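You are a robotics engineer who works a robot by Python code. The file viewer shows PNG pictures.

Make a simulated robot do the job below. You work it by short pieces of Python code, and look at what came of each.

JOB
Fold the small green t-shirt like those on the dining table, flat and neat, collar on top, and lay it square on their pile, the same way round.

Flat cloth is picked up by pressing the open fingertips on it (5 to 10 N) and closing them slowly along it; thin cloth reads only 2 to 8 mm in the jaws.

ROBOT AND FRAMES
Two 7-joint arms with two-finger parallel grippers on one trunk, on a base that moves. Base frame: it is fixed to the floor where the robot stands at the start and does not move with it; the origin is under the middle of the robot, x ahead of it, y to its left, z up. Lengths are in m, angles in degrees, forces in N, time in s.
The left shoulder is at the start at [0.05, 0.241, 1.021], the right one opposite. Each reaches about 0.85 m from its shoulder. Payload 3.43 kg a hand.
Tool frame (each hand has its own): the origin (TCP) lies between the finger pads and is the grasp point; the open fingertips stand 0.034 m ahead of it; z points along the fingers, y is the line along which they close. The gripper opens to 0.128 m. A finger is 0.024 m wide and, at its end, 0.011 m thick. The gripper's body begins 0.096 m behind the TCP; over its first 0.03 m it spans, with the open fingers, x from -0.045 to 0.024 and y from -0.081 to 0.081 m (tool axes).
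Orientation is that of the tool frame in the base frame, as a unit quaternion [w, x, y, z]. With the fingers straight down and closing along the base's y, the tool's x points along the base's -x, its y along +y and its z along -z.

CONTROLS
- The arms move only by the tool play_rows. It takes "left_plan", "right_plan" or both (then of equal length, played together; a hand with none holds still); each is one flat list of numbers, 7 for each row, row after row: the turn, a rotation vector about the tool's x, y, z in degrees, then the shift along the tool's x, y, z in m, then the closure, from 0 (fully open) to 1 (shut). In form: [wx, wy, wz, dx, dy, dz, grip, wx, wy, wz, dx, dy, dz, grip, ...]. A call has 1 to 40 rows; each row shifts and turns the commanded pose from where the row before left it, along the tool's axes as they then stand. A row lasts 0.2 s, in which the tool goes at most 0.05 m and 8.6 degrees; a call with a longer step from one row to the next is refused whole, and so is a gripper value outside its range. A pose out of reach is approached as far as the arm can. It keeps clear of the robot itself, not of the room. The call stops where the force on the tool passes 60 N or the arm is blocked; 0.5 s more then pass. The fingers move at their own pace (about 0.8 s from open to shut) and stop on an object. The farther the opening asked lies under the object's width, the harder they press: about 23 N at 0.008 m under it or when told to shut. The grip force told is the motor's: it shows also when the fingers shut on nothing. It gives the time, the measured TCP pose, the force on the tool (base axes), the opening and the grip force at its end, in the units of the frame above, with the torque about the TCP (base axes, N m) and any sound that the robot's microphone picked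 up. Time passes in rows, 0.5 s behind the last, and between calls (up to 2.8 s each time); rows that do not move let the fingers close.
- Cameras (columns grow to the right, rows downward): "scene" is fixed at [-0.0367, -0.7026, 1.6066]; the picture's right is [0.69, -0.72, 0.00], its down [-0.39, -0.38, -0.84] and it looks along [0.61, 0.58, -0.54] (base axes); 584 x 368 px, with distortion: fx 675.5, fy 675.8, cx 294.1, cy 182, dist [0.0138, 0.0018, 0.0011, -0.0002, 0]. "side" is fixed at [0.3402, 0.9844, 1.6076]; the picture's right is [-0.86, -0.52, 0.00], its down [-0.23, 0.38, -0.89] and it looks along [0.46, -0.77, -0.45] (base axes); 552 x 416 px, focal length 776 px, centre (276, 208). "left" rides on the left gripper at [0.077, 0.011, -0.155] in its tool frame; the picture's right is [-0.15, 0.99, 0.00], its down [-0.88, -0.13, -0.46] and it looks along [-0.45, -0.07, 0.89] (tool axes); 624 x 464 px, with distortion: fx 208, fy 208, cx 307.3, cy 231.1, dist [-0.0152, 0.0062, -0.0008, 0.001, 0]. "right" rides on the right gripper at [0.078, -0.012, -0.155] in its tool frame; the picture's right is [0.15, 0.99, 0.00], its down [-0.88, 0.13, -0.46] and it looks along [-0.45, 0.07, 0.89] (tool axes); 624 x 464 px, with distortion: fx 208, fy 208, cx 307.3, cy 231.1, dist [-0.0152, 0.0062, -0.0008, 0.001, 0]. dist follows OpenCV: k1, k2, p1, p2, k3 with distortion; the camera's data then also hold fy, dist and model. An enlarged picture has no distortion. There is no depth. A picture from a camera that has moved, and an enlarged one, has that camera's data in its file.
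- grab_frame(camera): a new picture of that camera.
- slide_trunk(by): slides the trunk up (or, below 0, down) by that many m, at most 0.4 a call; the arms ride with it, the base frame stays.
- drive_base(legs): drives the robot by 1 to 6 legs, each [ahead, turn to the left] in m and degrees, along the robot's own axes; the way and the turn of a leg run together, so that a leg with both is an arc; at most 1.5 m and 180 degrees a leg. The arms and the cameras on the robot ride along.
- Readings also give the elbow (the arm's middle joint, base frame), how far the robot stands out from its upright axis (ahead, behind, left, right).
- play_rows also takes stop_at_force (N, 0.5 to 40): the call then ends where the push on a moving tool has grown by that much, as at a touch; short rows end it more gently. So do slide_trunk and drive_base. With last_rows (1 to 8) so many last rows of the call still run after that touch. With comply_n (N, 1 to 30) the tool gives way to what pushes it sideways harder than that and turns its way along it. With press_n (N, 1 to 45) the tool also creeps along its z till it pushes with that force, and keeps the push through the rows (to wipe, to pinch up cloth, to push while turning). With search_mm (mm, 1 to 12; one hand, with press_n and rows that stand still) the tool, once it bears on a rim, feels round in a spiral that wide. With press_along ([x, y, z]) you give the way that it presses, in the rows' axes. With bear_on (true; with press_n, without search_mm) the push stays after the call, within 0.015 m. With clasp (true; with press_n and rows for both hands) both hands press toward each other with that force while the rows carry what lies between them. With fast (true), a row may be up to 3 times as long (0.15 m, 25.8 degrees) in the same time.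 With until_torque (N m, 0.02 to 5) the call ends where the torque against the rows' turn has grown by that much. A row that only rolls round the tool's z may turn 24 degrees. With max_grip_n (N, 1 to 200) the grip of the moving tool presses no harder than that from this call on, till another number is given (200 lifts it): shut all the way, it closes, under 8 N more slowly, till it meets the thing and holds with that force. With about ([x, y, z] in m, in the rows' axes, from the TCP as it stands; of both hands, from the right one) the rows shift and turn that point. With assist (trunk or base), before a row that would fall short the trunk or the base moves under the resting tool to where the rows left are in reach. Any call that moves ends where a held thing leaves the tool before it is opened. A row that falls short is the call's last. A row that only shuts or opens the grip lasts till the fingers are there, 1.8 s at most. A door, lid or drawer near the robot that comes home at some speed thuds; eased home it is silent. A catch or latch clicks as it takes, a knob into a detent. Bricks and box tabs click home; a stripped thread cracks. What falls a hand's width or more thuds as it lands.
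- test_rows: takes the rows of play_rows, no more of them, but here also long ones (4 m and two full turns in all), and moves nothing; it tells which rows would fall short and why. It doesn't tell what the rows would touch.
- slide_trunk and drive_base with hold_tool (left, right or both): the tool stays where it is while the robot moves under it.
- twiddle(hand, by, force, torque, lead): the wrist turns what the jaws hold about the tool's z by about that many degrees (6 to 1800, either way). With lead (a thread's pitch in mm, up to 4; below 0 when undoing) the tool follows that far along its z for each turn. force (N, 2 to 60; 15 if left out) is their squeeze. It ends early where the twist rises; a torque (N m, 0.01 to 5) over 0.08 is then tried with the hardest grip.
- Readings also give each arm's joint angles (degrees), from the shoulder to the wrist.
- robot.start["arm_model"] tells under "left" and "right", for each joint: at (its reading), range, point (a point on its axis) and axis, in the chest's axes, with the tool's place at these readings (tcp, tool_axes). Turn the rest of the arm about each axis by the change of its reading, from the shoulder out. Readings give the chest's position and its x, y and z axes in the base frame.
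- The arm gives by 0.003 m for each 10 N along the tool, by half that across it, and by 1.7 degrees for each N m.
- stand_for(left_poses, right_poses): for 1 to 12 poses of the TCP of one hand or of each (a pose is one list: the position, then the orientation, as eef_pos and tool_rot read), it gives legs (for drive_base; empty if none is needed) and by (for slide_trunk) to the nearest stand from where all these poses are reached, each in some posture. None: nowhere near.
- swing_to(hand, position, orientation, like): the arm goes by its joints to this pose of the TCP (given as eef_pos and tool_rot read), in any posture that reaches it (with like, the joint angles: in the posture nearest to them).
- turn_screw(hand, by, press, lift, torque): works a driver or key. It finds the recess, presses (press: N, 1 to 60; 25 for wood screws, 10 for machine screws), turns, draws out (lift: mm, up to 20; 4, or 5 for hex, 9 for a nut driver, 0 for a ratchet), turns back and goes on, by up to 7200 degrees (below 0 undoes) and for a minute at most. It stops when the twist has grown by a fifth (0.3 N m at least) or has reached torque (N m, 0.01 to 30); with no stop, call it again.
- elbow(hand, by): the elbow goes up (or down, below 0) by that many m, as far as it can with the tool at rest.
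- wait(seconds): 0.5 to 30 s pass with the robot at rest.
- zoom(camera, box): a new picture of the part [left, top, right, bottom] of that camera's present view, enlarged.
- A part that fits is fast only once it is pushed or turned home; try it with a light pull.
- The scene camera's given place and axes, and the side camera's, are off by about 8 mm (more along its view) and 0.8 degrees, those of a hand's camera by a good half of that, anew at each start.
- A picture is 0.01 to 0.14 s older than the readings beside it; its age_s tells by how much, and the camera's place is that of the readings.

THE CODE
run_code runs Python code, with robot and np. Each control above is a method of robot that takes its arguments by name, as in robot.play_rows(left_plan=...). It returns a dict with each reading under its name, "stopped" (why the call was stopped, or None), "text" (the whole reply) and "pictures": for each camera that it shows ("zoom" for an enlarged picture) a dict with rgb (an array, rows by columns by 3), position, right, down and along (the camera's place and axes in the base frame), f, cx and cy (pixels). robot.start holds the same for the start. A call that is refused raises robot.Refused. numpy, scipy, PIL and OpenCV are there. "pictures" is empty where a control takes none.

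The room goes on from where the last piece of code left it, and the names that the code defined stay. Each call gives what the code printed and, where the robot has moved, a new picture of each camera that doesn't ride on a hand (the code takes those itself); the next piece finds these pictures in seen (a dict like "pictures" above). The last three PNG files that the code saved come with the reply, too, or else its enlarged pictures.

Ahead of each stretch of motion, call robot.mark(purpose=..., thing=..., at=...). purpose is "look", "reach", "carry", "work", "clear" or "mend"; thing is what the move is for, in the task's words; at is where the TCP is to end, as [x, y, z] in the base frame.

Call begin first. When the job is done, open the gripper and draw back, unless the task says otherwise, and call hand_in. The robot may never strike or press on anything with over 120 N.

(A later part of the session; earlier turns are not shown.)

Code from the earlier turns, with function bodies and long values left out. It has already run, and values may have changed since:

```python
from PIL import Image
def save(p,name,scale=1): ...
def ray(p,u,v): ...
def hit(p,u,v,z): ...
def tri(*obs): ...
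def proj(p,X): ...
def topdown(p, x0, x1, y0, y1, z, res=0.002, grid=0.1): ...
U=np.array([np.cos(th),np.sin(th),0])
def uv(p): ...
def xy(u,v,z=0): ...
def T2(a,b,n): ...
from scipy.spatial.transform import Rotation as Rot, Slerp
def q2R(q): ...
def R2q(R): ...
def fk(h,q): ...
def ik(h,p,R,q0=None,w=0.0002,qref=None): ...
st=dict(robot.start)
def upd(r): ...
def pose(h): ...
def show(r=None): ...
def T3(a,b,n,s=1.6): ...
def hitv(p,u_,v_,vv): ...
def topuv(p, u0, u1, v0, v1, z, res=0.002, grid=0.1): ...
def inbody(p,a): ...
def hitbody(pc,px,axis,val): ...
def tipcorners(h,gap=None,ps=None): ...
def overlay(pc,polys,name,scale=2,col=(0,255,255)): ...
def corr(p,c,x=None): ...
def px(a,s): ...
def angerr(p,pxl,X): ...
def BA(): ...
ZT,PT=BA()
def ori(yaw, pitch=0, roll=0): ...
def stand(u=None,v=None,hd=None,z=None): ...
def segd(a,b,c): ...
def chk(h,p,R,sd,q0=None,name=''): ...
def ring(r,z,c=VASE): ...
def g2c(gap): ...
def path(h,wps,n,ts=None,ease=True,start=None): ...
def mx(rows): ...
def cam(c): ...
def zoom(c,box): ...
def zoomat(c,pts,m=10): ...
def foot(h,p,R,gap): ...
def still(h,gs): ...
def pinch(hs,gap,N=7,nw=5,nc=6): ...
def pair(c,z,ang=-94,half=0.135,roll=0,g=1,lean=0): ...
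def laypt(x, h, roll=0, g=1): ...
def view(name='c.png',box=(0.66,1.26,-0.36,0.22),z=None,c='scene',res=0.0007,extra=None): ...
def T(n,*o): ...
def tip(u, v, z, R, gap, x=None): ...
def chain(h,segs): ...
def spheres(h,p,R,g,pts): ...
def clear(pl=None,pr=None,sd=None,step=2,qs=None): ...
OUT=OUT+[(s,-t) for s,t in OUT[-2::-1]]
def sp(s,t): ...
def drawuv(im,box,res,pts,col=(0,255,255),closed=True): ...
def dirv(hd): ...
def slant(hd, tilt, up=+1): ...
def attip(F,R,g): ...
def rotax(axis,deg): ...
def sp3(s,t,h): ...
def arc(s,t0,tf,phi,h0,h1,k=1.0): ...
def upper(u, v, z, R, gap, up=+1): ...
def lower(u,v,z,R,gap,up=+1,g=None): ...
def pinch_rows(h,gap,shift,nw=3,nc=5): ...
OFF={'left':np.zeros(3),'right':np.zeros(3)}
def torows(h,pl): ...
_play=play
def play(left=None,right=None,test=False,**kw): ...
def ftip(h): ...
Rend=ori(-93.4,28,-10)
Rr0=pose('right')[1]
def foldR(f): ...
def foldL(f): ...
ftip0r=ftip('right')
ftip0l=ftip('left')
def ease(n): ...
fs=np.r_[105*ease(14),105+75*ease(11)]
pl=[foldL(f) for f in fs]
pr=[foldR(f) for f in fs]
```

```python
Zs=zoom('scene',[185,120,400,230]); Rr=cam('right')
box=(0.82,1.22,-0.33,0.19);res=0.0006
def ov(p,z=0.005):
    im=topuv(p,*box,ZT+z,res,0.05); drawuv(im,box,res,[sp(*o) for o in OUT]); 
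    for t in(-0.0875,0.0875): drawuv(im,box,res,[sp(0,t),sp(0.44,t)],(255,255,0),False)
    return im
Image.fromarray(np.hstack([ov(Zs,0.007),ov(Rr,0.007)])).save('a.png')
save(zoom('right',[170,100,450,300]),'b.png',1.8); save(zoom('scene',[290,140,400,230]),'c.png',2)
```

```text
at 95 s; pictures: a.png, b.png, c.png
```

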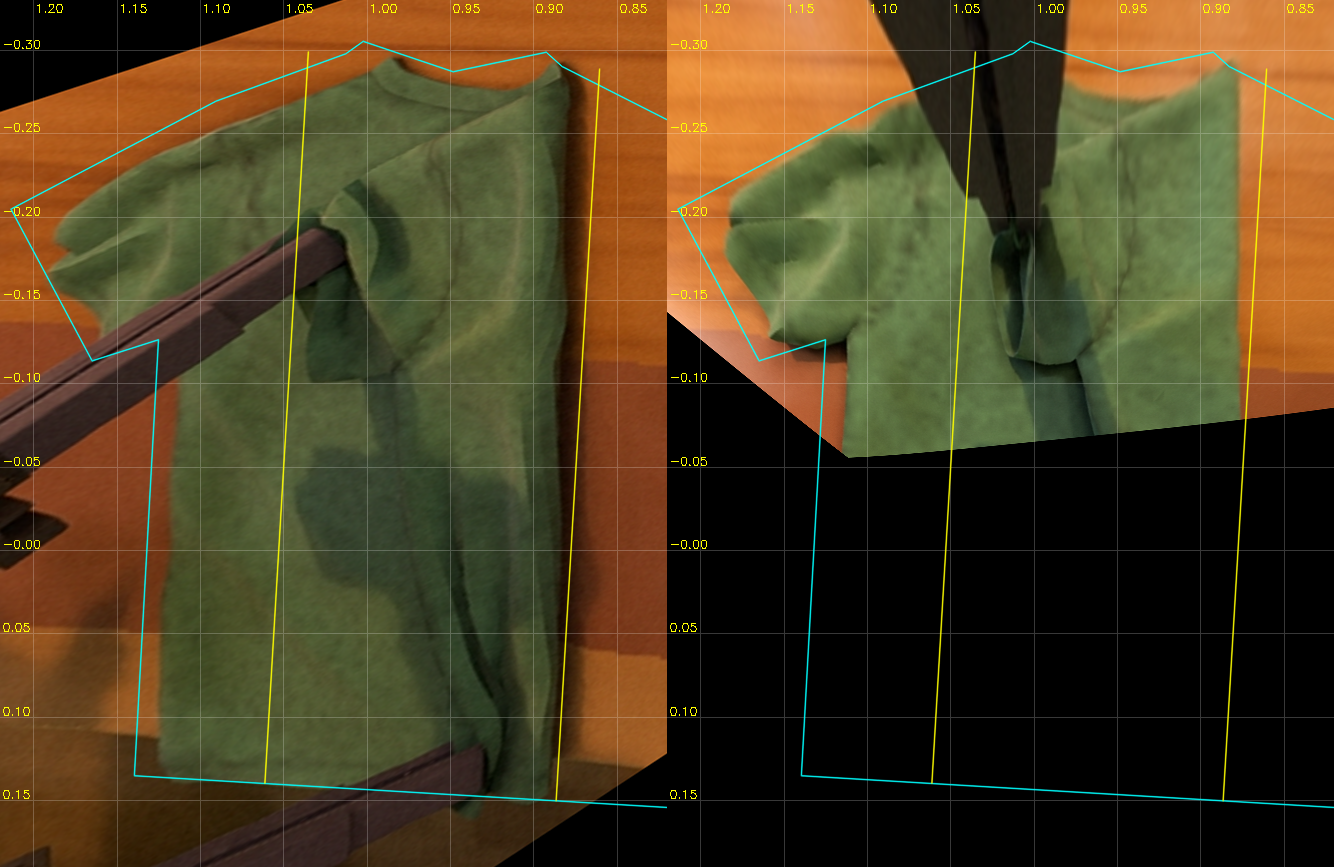

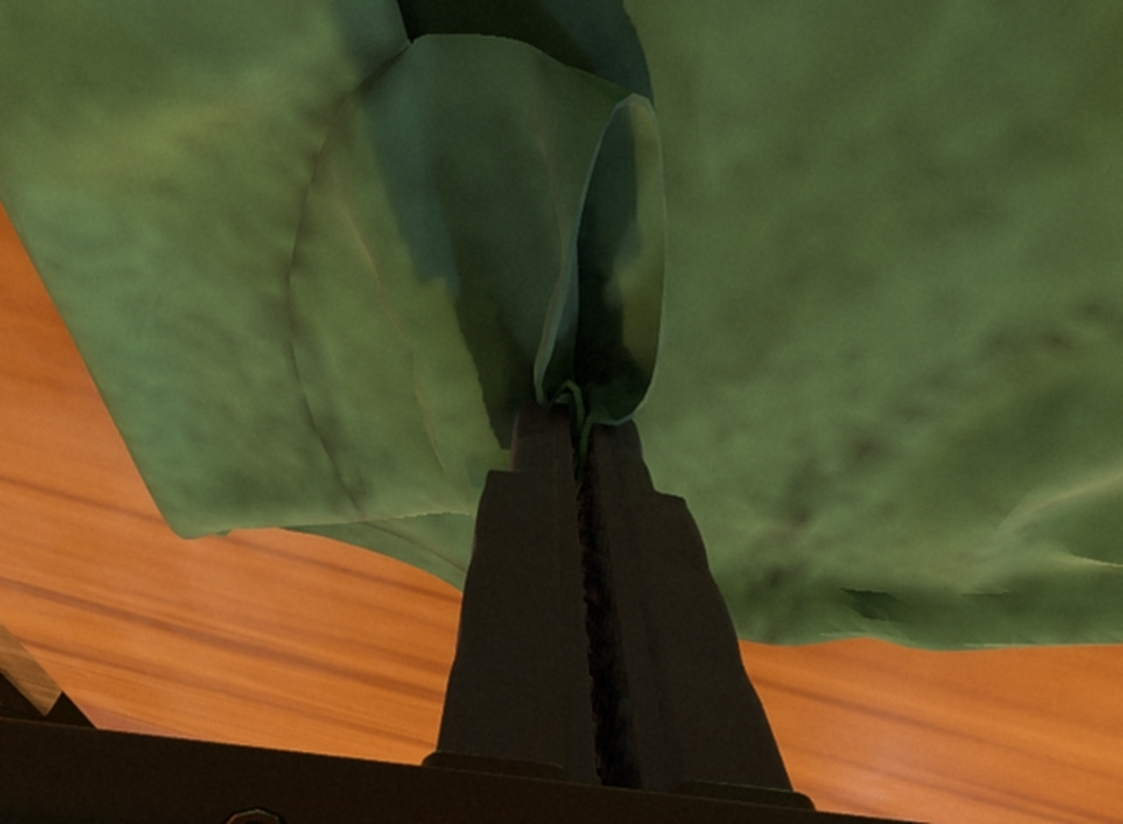

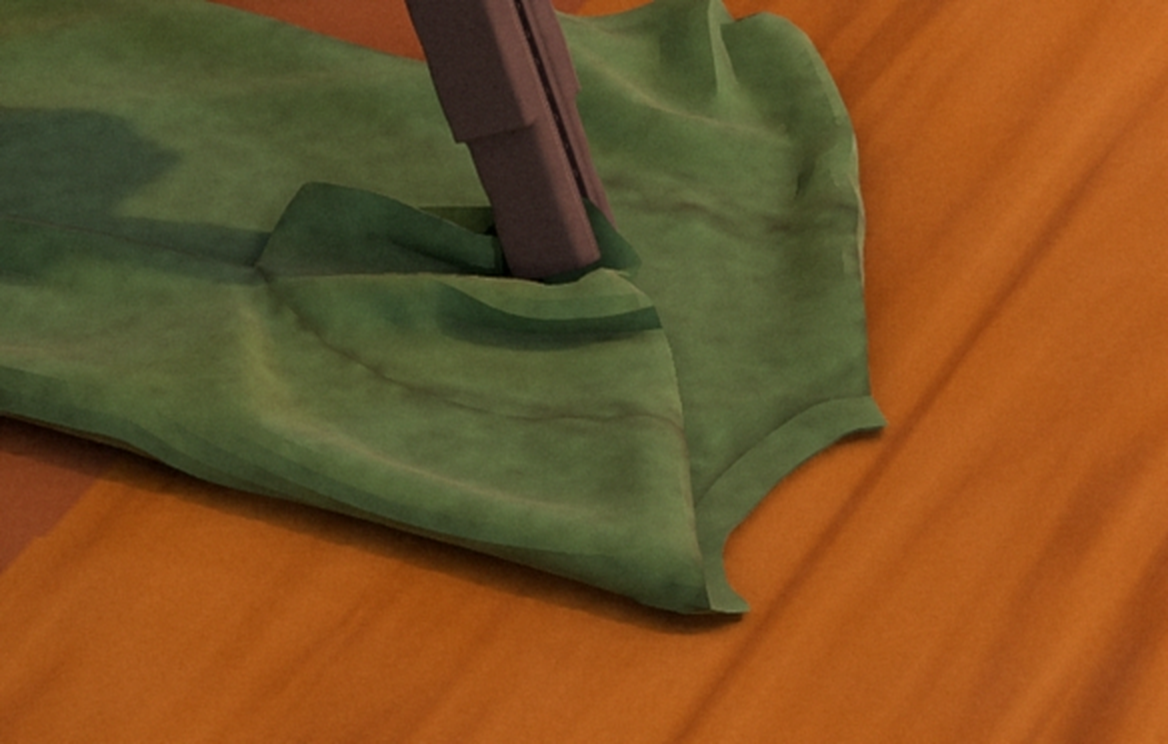

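```python
SH=dict(H=np.array([0.966,0.147]),ang=-94.3)
print([sp(s,-0.087) for s in(0,0.26,0.43)])
Rend2=ori(-100,28,-20)
pr=path('right',[attip(xy(0.975,-0.198,ZT+0.055),ori(-95,28,-8),1),attip(xy(0.905,-0.205,ZT+0.105),ori(-98,28,2),1)],7)
pr+=path('right',[attip(xy(0.945,-0.209,ZT+0.07),ori(-99,28,-10),1),attip(xy(0.966,-0.210,ZT+0.017),Rend2,1)],8,start=pr[-1])
pl=path('left',[attip(xy(0.889,0.116,ZT+0.032),ori(-94,0,-22),1)],7)
pl+=path('left',[attip(xy(0.904,0.116,ZT+0.017),ori(-94,0,-35),1)],8,start=pl[-1])
play(pl,pr,test=True); clear(pl,pr)
robot.mark(purpose='mend',thing='green t-shirt',at=list(pr[-1][0]))
r=play(pl,pr)
Zs=zoom('scene',[185,120,400,230]); Rr=cam('right')
Image.fromarray(np.hstack([ov(Zs,0.006),ov(Rr,0.006)])).save('a.png')
save(zoom('left',[230,130,400,280]),'b.png',1.5); save(Zs,'c.png',2)
```

```text
[array([0.8792, 0.1535]), array([ 0.8598, -0.1057]), array([ 0.847 , -0.2753])]
[(2.0, 0.0067), (3.5, 0.0254)] right hand would fall short: row 15 (row 15: the arm is stretched; short by 0.003 m and 0.0 degrees; the last pose is in reach with the trunk moved by -0.05 m; with assist the robot looks for a place from which the rows are in reach)
{'arms': (np.float64(0.059), 0, (24, 25)), 'obs': (np.float64(0.114), 0, 'right', 23), 'ik': (np.float64(0.001), 14, 'right')} {'left': array([  81.,   30.,  -99.,  104.,  -71.,   57., -147.]), 'right': array([  82.,  -20., -114.,   10., -104.,   86., -113.])}
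t 98.4 stopped None base [0.6106, 0.6367, -44.6] uv [0.7738 0.4236] chest z 1.1021 out [0.68, 0.28, 0.44, 0.3]
  left tcp uv [0.9233 0.1139 0.8033] F [1.8, 0.2, 1.6] gap 0.004 gf 4.4 elb uv [1.2626 0.3097 1.08  ] q [86.5, 28.9, -105.3, 104.3, -66.4, 52.3, -149.9]
  right tcp uv [ 0.9779 -0.1957  0.8071] F [1.1, 0.7, 2.2] gap 0.003 gf 23.0 elb uv [0.814 0.061 1.05 ] q [79.9, -15.6, -91.3, 17.7, -127.1, 89.8, -110.7]
at 100 s; pictures: scene, side, a.png, b.png, c.png
```

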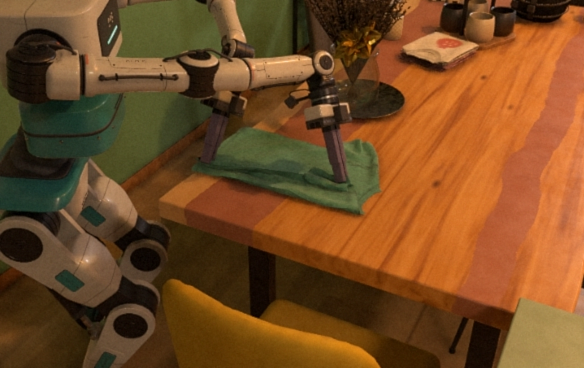

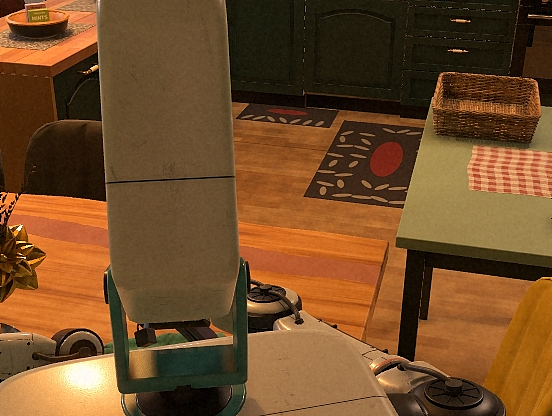

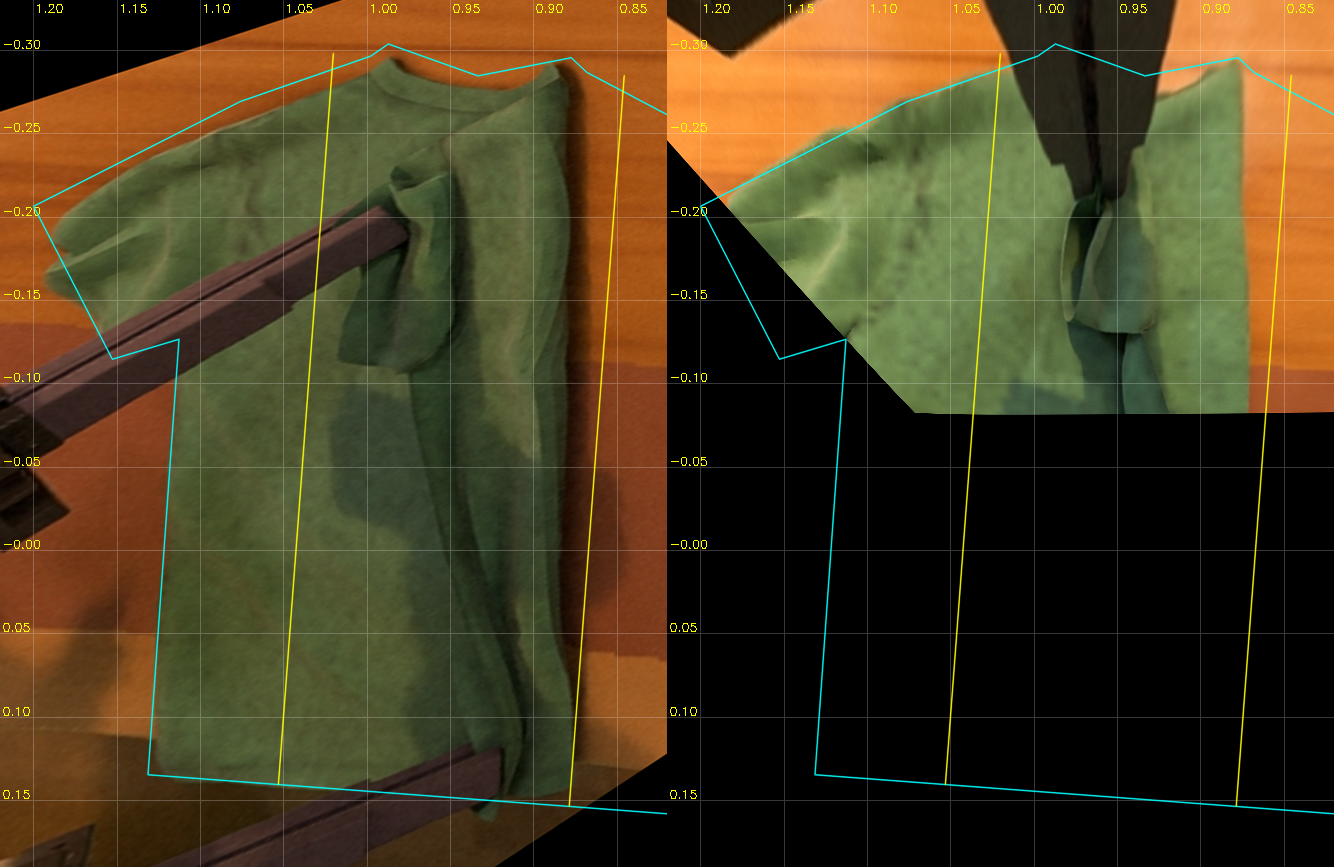

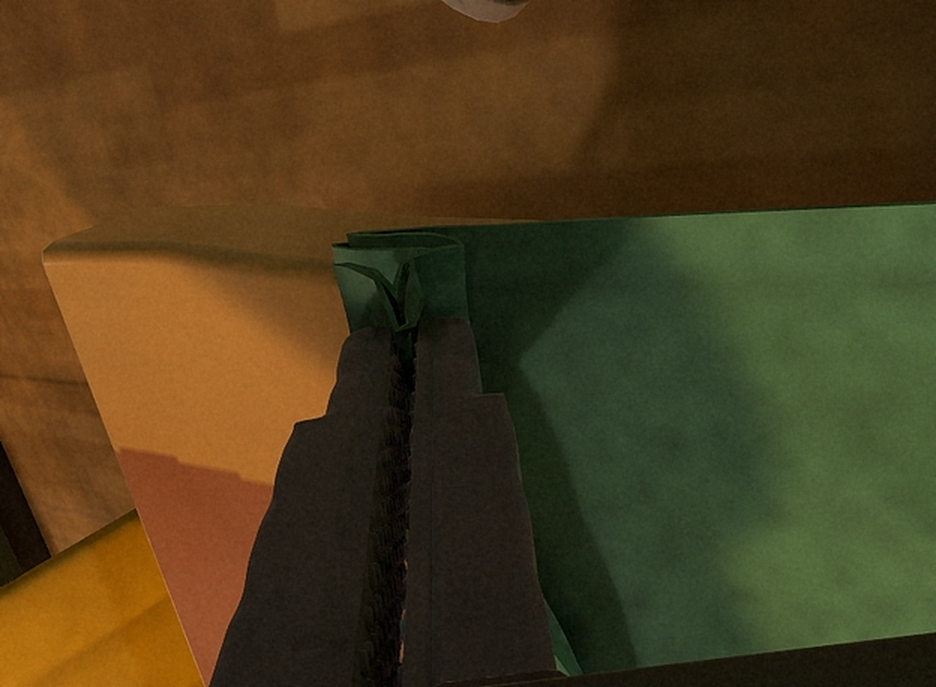

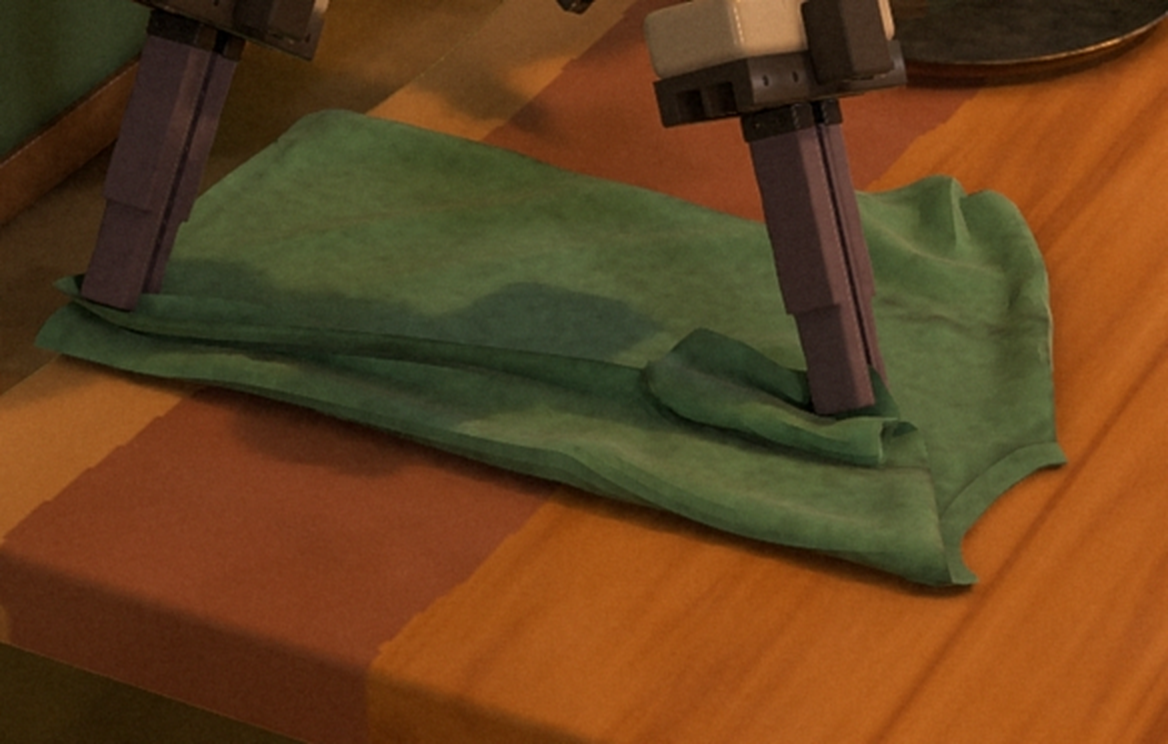

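```python
Ro=slant(-35,45)
def sl(a,b,f): return Slerp([0,1],Rot.from_matrix([a,b]))(f).as_matrix()
Rend2=ori(-98,28,-12)
outR=[attip(xy(0.945,-0.203,ZT+0.075),sl(Rend2,Ro,0.1),1),attip(xy(0.87,-0.195,ZT+0.125),sl(Rend2,Ro,0.4),1),attip(xy(0.785,-0.185,ZT+0.10),sl(Rend2,Ro,0.75),1),attip(xy(0.745,-0.18,ZT+0.04),Ro,1)]
outL=[attip(xy(0.895,0.117,ZT+0.028),ori(-94,0,-28),1),attip(xy(0.875,0.118,ZT+0.038),ori(-94,0,-18),1),attip(xy(0.855,0.119,ZT+0.03),ori(-94,0,-8),1),attip(xy(0.843,0.12,ZT+0.014),ori(-94,0,0),1)]
ts=[0.18,0.45,0.75,1]
pl=path('left',outL,15,ts);pr=path('right',outR,15,ts)
play(pl,pr,test=True); clear(pl,pr)
robot.mark(purpose='mend',thing='green t-shirt',at=list(pr[-1][0]))
r=play(pl,pr)
save(zoom('scene',[185,120,400,250]),'c.png',2); save(cam('right'),'b.png',1.5); Z=view('a.png')
```

```text
[(3.0, 0.0088), (6.3, 0.0316)] every row is in reach
{'arms': (np.float64(0.076), 2, (24, 25)), 'obs': (np.float64(0.135), 0, 'right', 23), 'ik': (np.float64(0.0), 14, 'right')} {'left': array([  97.,   -5., -107.,  102.,  -86.,   72., -107.]), 'right': array([  83.,   83., -105.,  116., -114.,   27.,  -73.])}
t 105.1 stopped None base [0.6106, 0.6367, -44.6] uv [0.7738 0.4236] chest z 1.1018 out [0.53, 0.28, 0.3, 0.61]
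  left tcp uv [0.8431 0.1208 0.8062] F [1.2, 0.4, 1.4] gap 0.0038 gf 3.5 elb uv [1.0985 0.2052 1.177 ] q [105.8, -7.9, -113.3, 101.9, -78.2, 62.5, -108.1]
  right tcp uv [ 0.7248 -0.1668  0.8237] F [2.0, -0.5, -1.4] gap 0.0029 gf 22.7 elb uv [0.3421 0.0809 1.068 ] q [48.5, 82.4, -66.9, 116.1, -112.4, 32.2, -76.9]
at 105 s; pictures: scene, side, c.png, b.png, a.png
```

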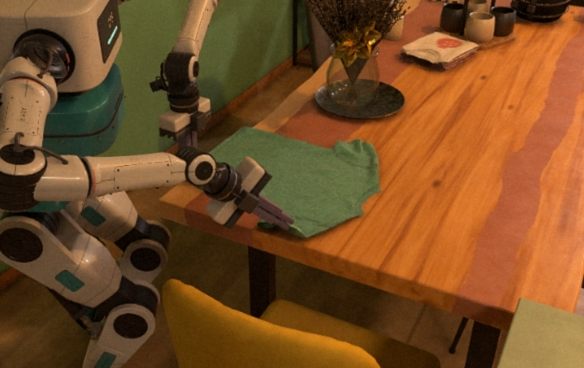

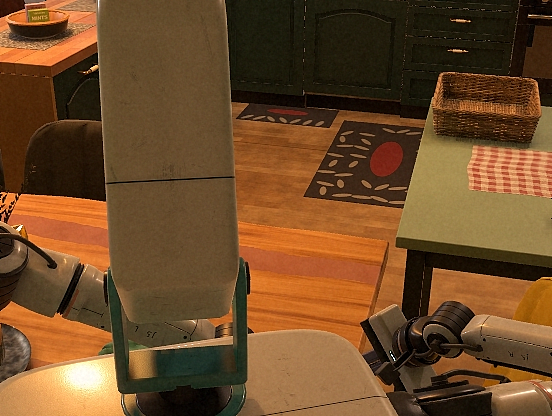

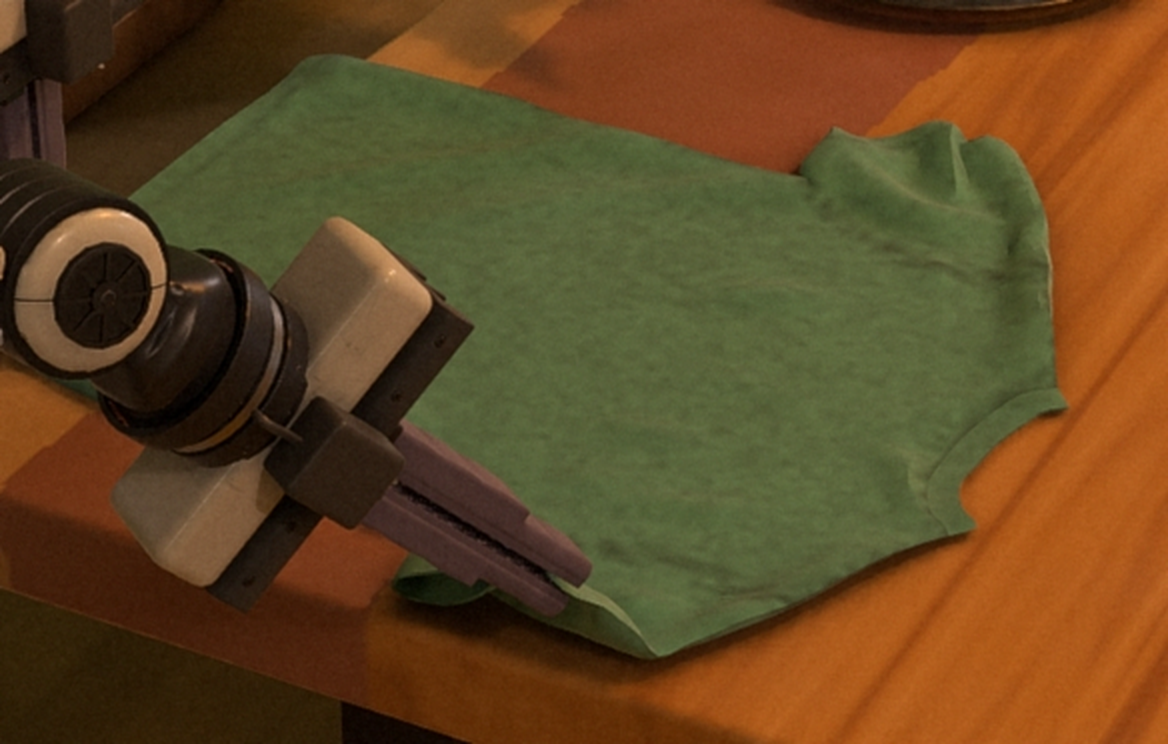

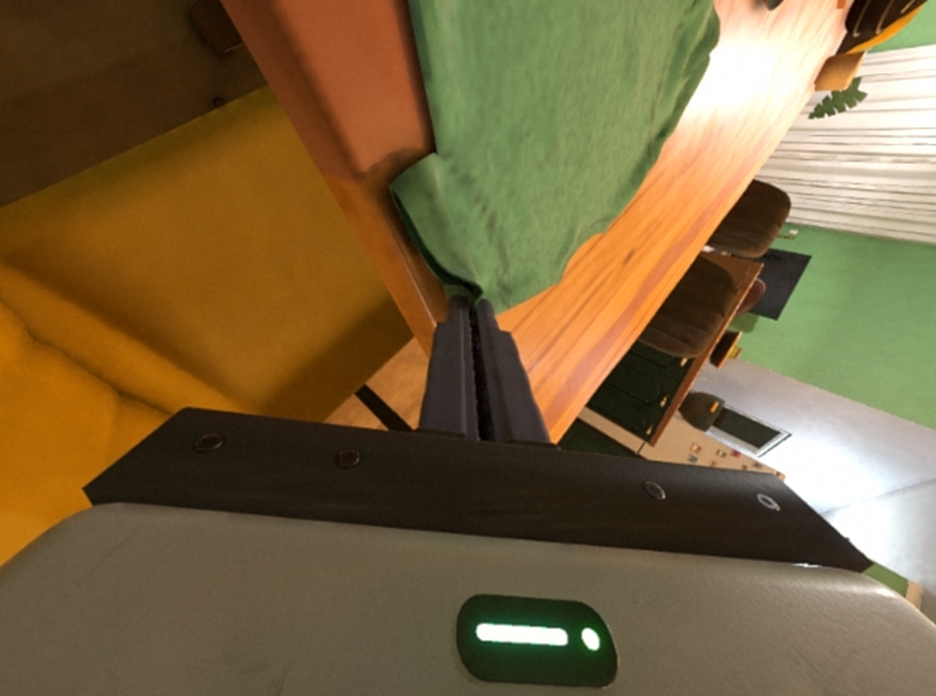

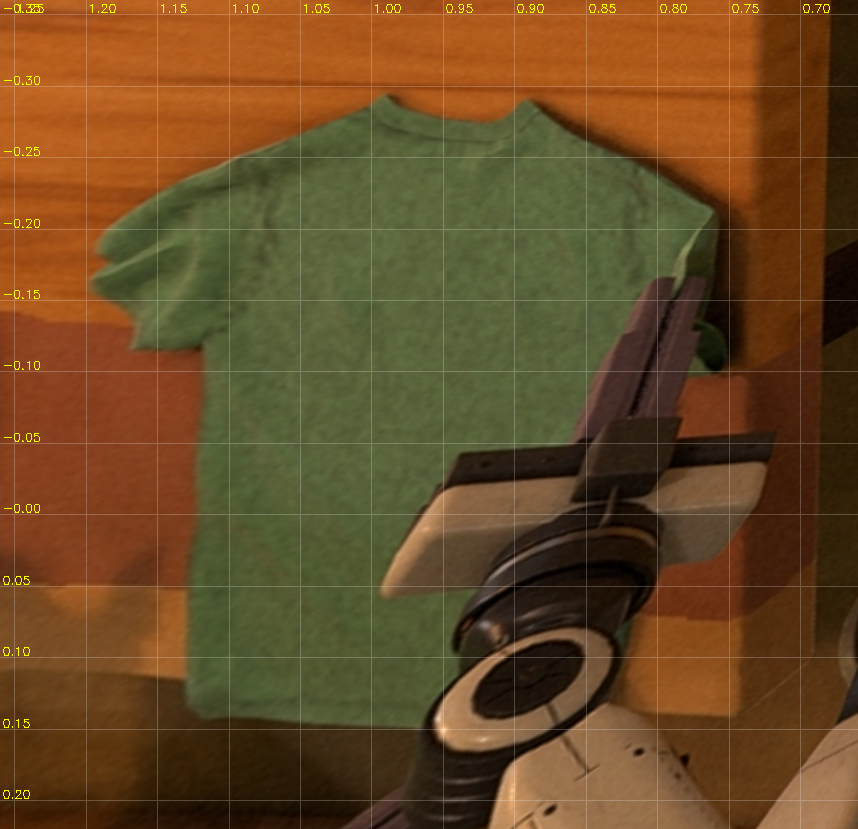

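```python
Rend2=ori(-95,28,-14)
def vv_(u): return -0.175-0.075*(u-0.722)
inR=[attip(xy(u,vv_(u),ZT+h),sl(Ro,Rend2,f),1) for u,h,f in((0.80,0.06,0.25),(0.87,0.065,0.55),(0.915,0.052,0.78),(0.945,0.029,0.93),(0.958,0.017,1))]
inL=[attip(xy(u,v,ZT+h),ori(-94,0,ro),1) for u,v,h,ro in((0.850,0.12,0.022,-6),(0.865,0.119,0.027,-14),(0.882,0.118,0.025,-24),(0.895,0.117,0.019,-31),(0.902,0.116,0.015,-35))]
ts=[0.24,0.54,0.75,0.92,1]
pl=path('left',inL,18,ts);pr=path('right',inR,18,ts)
play(pl,pr,test=True)
robot.mark(purpose='work',thing='green t-shirt',at=list(pr[-1][0]))
r=play(pl,pr)
Zs=zoom('scene',[185,120,400,230]); Rr=cam('right')
Image.fromarray(np.hstack([ov(Zs,0.006),ov(Rr,0.006)])).save('a.png')
save(zoom('left',[230,130,400,280]),'b.png',1.5); save(Zs,'c.png',2)
```

```text
[(3.2, 0.0078), (5.0, 0.0182)] every row is in reach
t 109.3 stopped None base [0.6106, 0.6367, -44.6] uv [0.7738 0.4236] chest z 1.1018 out [0.65, 0.28, 0.44, 0.3]
  left tcp uv [0.9213 0.1142 0.802 ] F [2.9, 0.5, 1.8] gap 0.0038 gf 4.2 elb uv [1.261  0.3081 1.08  ] q [86.8, 28.5, -105.8, 104.2, -66.2, 52.0, -149.7]
  right tcp uv [ 0.967  -0.1774  0.8056] F [1.0, 1.6, 2.2] gap 0.0027 gf 22.9 elb uv [0.7356 0.0019 1.04  ] q [78.4, 2.5, -87.8, 53.9, -129.8, 94.7, -98.8]
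at 109 s; pictures: scene, side, a.png, b.png, c.png
```

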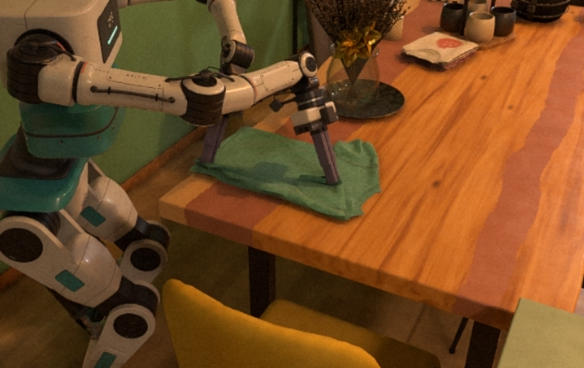

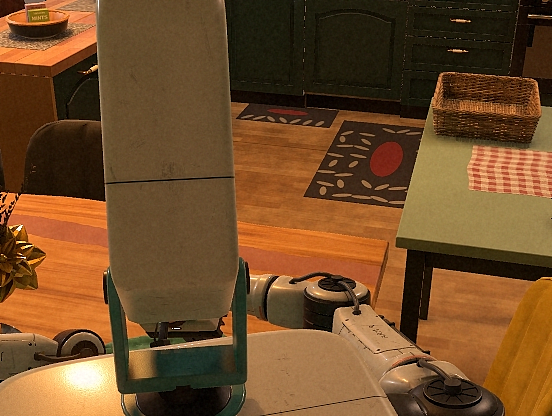

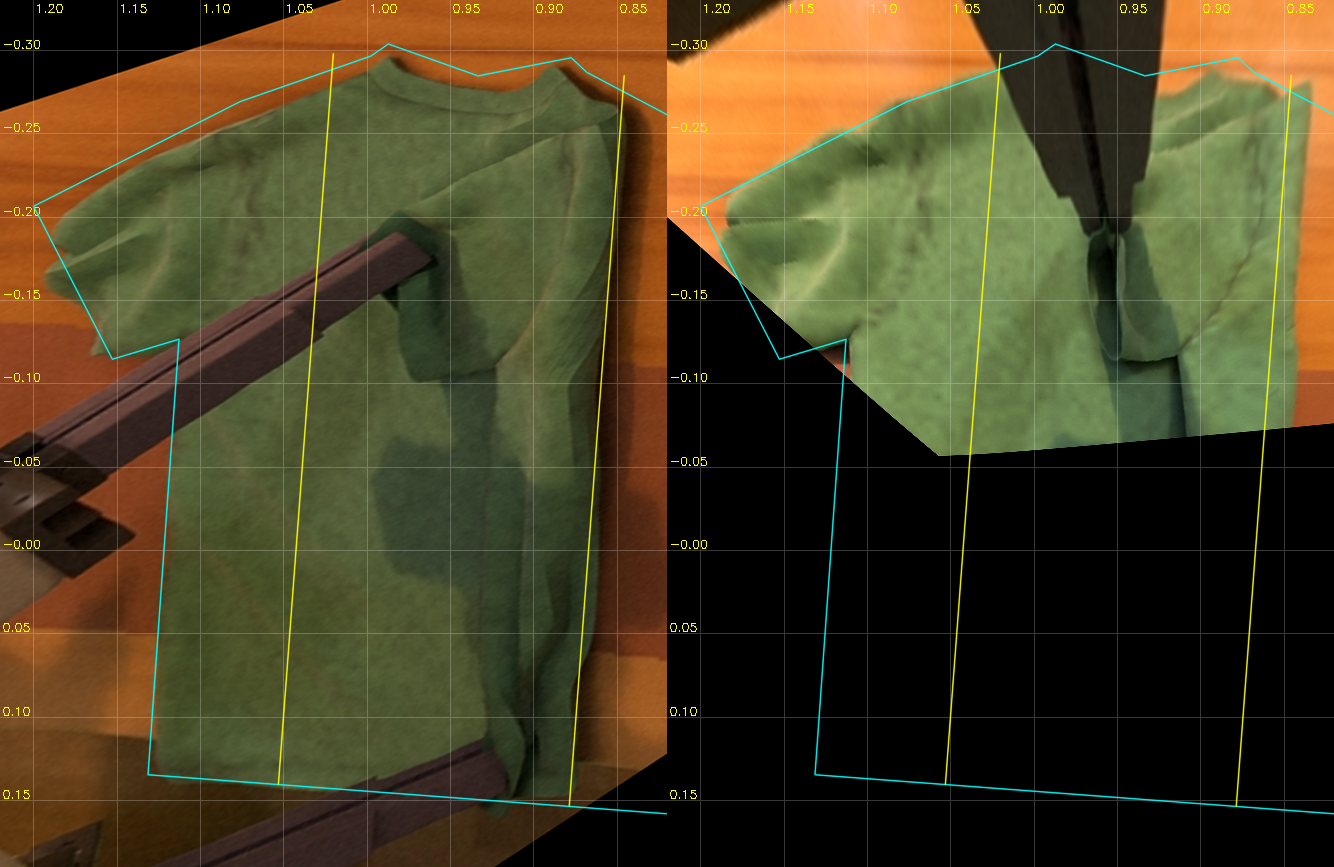

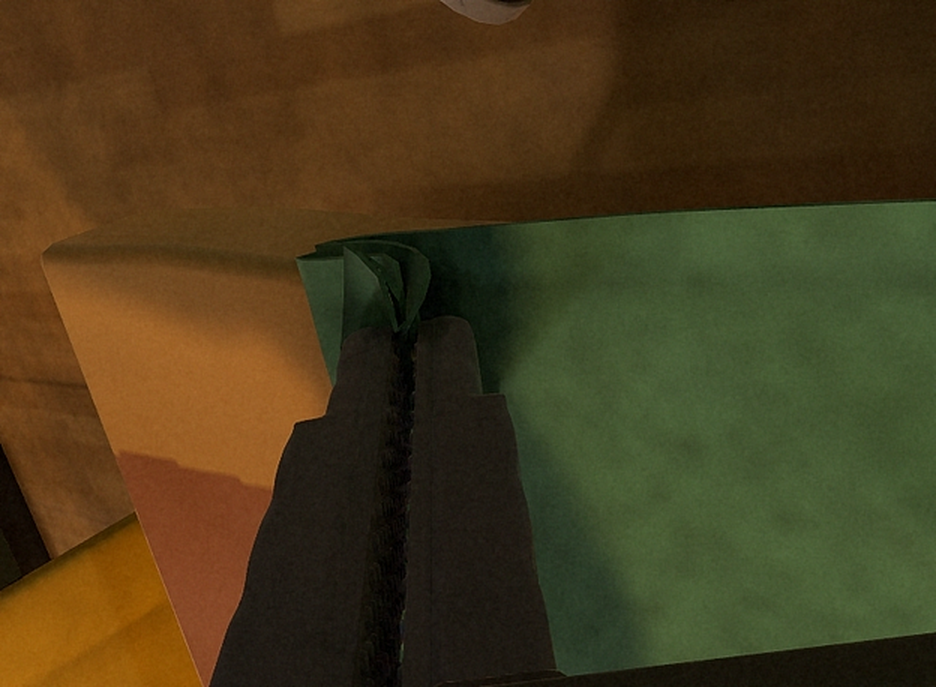

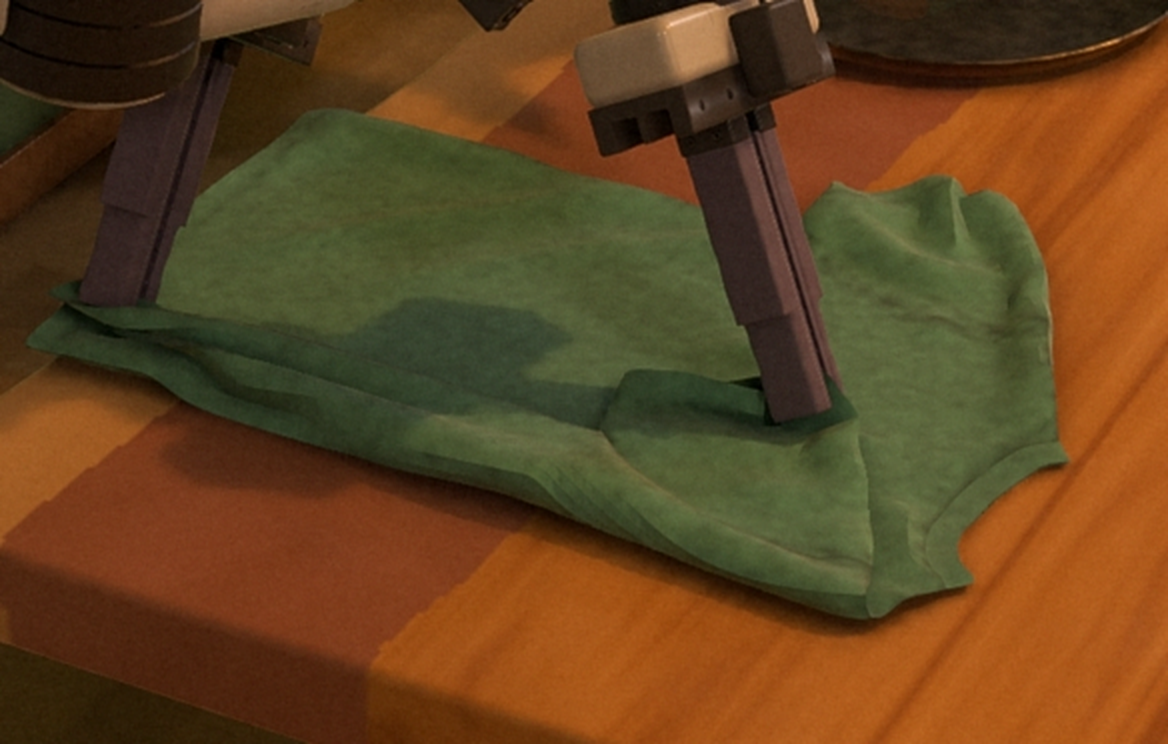

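```python
def foldside(u,v,h,R,gap,side=-1,g=None):
    # pose with the pad edge of the finger on tool side*y at (u,v,table+h)
    return (xy(u,v,ZT+h)-R@np.array([0,side*gap/2,0.034]),R,g2c(gap) if g is None else g)
RL1=ori(-94,0,-20);RL2=ori(-94,0,-6); RR1=ori(-95,28,-10);RR2=ori(-95,28,-4)
segl=[([foldside(0.912,0.115,0.016,RL1,0.004,g=1)],4),([foldside(0.912,0.115,0.016,RL2,0.03)],4,dict(ease=False)),([foldside(0.914,0.115,0.0125,RL2,0.03)],1),([foldside(0.948,0.113,0.012,RL2,0.03)],4,dict(ease=False)),([foldside(0.975,0.11,0.04,RL2,0.032),foldside(1.03,0.105,0.10,ori(-94),0.034)],6)]
segr=[([foldside(0.976,-0.194,0.018,RR1,0.003,g=1)],4),([foldside(0.976,-0.194,0.018,RR2,0.03)],4,dict(ease=False)),([foldside(0.978,-0.194,0.017,RR2,0.03)],1),([foldside(1.01,-0.196,0.017,RR2,0.03)],4,dict(ease=False)),([foldside(1.02,-0.192,0.05,RR2,0.032),foldside(1.02,-0.165,0.115,ori(-80,27),0.034)],6)]
pl=chain('left',segl);pr=chain('right',segr)
print(min(tipcorners('left',0.128*(1-g),(p,R))[:,:,2].min() for p,R,g in pl)-ZT,min(tipcorners('right',0.128*(1-g),(p,R))[:,:,2].min() for p,R,g in pr)-ZT)
play(pl,pr,test=True); clear(pl,pr)
robot.mark(purpose='work',thing='green t-shirt',at=list(pr[3][0]))
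r=play(pl,pr)
Zs=zoom('scene',[185,120,400,230]); Rr=cam('right')
Image.fromarray(np.hstack([ov(Zs,0.006),ov(Rr,0.006)])).save('a.png')
save(cam('left'),'b.png',1.5); save(Zs,'c.png',2)
```

```text
0.007714333006026197 0.008520049132636931
[(4.4, 0.0246), (4.4, 0.0219)] every row is in reach
{'arms': (np.float64(0.033), 16, (24, 25)), 'obs': (np.float64(0.089), 14, 'right', 23), 'ik': (np.float64(0.0), 18, 'right')} {'left': array([ 105.,   29., -102.,  108.,  -79.,   81., -135.]), 'right': array([ 102.,    6., -107.,   68., -100.,   76.,  -97.])}
t 113.6 stopped None base [0.6106, 0.6367, -44.6] uv [0.7738 0.4236] chest z 1.102 out [0.66, 0.28, 0.43, 0.32]
  left tcp uv [1.0475 0.1038 0.8926] F [0.3, 0.1, 1.7] gap 0.0329 gf 0.2 elb uv [1.2438 0.3166 1.211 ] q [113.9, 26.1, -112.9, 107.7, -72.6, 72.9, -137.2]
  right tcp uv [ 1.0339 -0.1474  0.9037] F [2.2, -1.3, -0.3] gap 0.0333 gf 0.0 elb uv [ 0.7172 -0.0133  1.082 ] q [85.8, 6.9, -80.7, 68.0, -123.6, 90.6, -102.9]
at 114 s; pictures: scene, side, a.png, b.png, c.png
```

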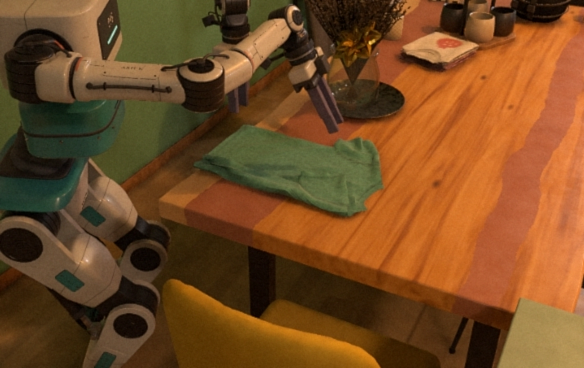

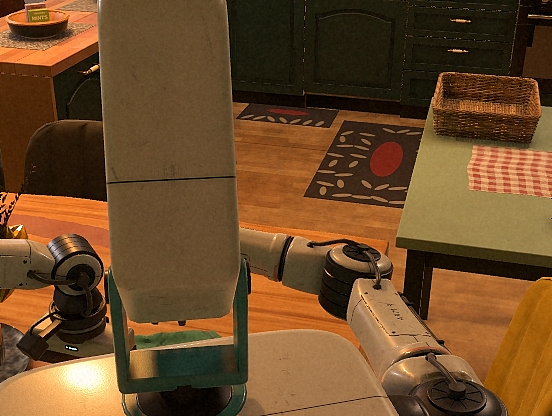

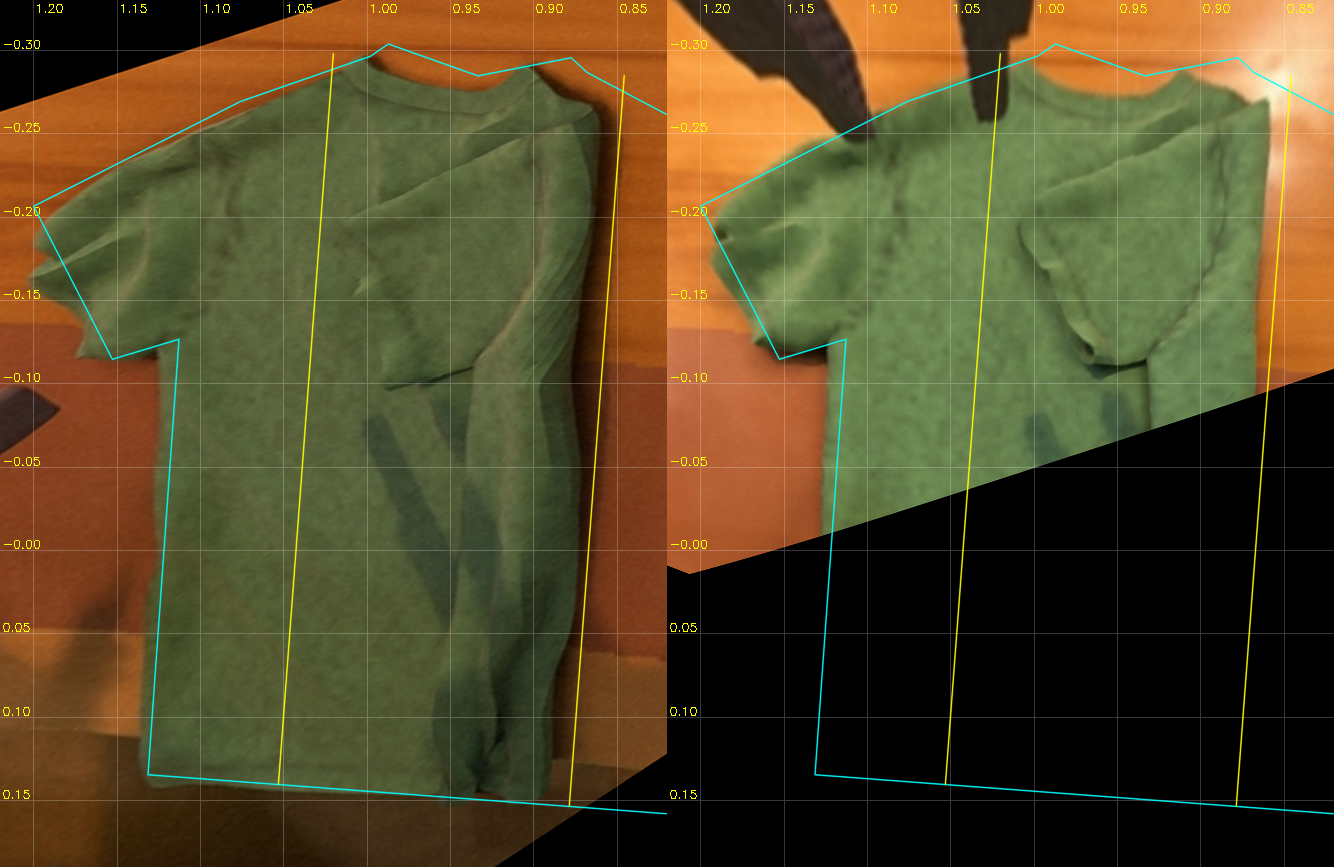

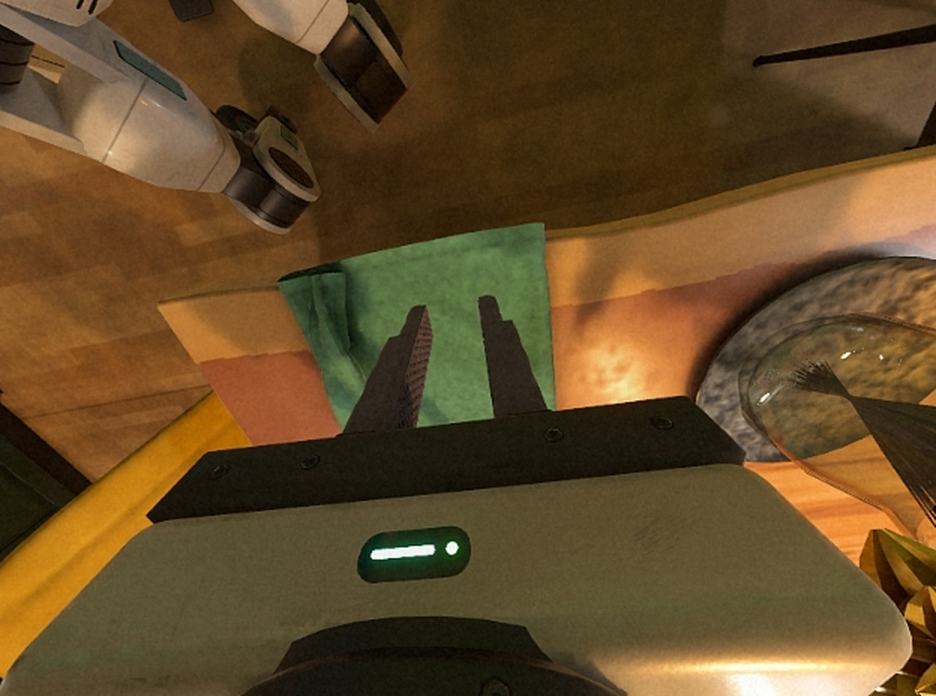

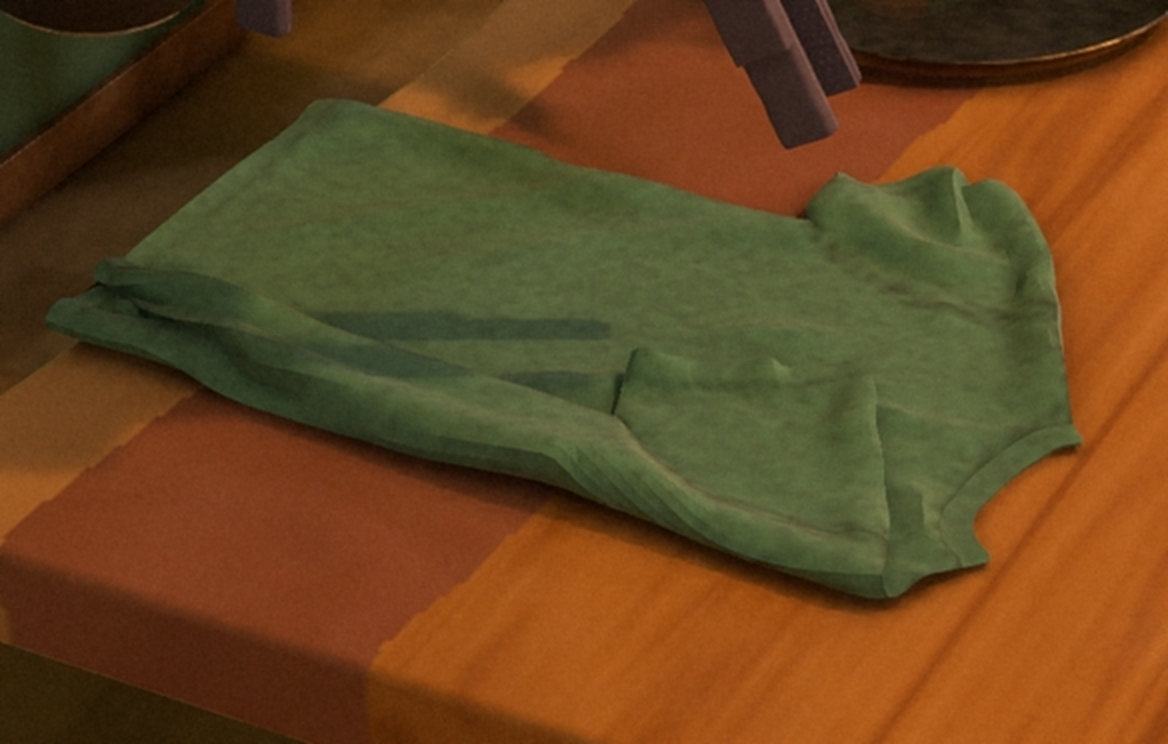

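```python
save(zoom('left',[170,150,270,260]),'a.png',1.6)
a_=zoom('right',[330,100,480,230]); save(a_,'b.png',1.8)
c_=zoom('scene',[325,128,395,172]); save(c_,'c.png',2)
```

```text
at 114 s; pictures: a.png, b.png, c.png
```

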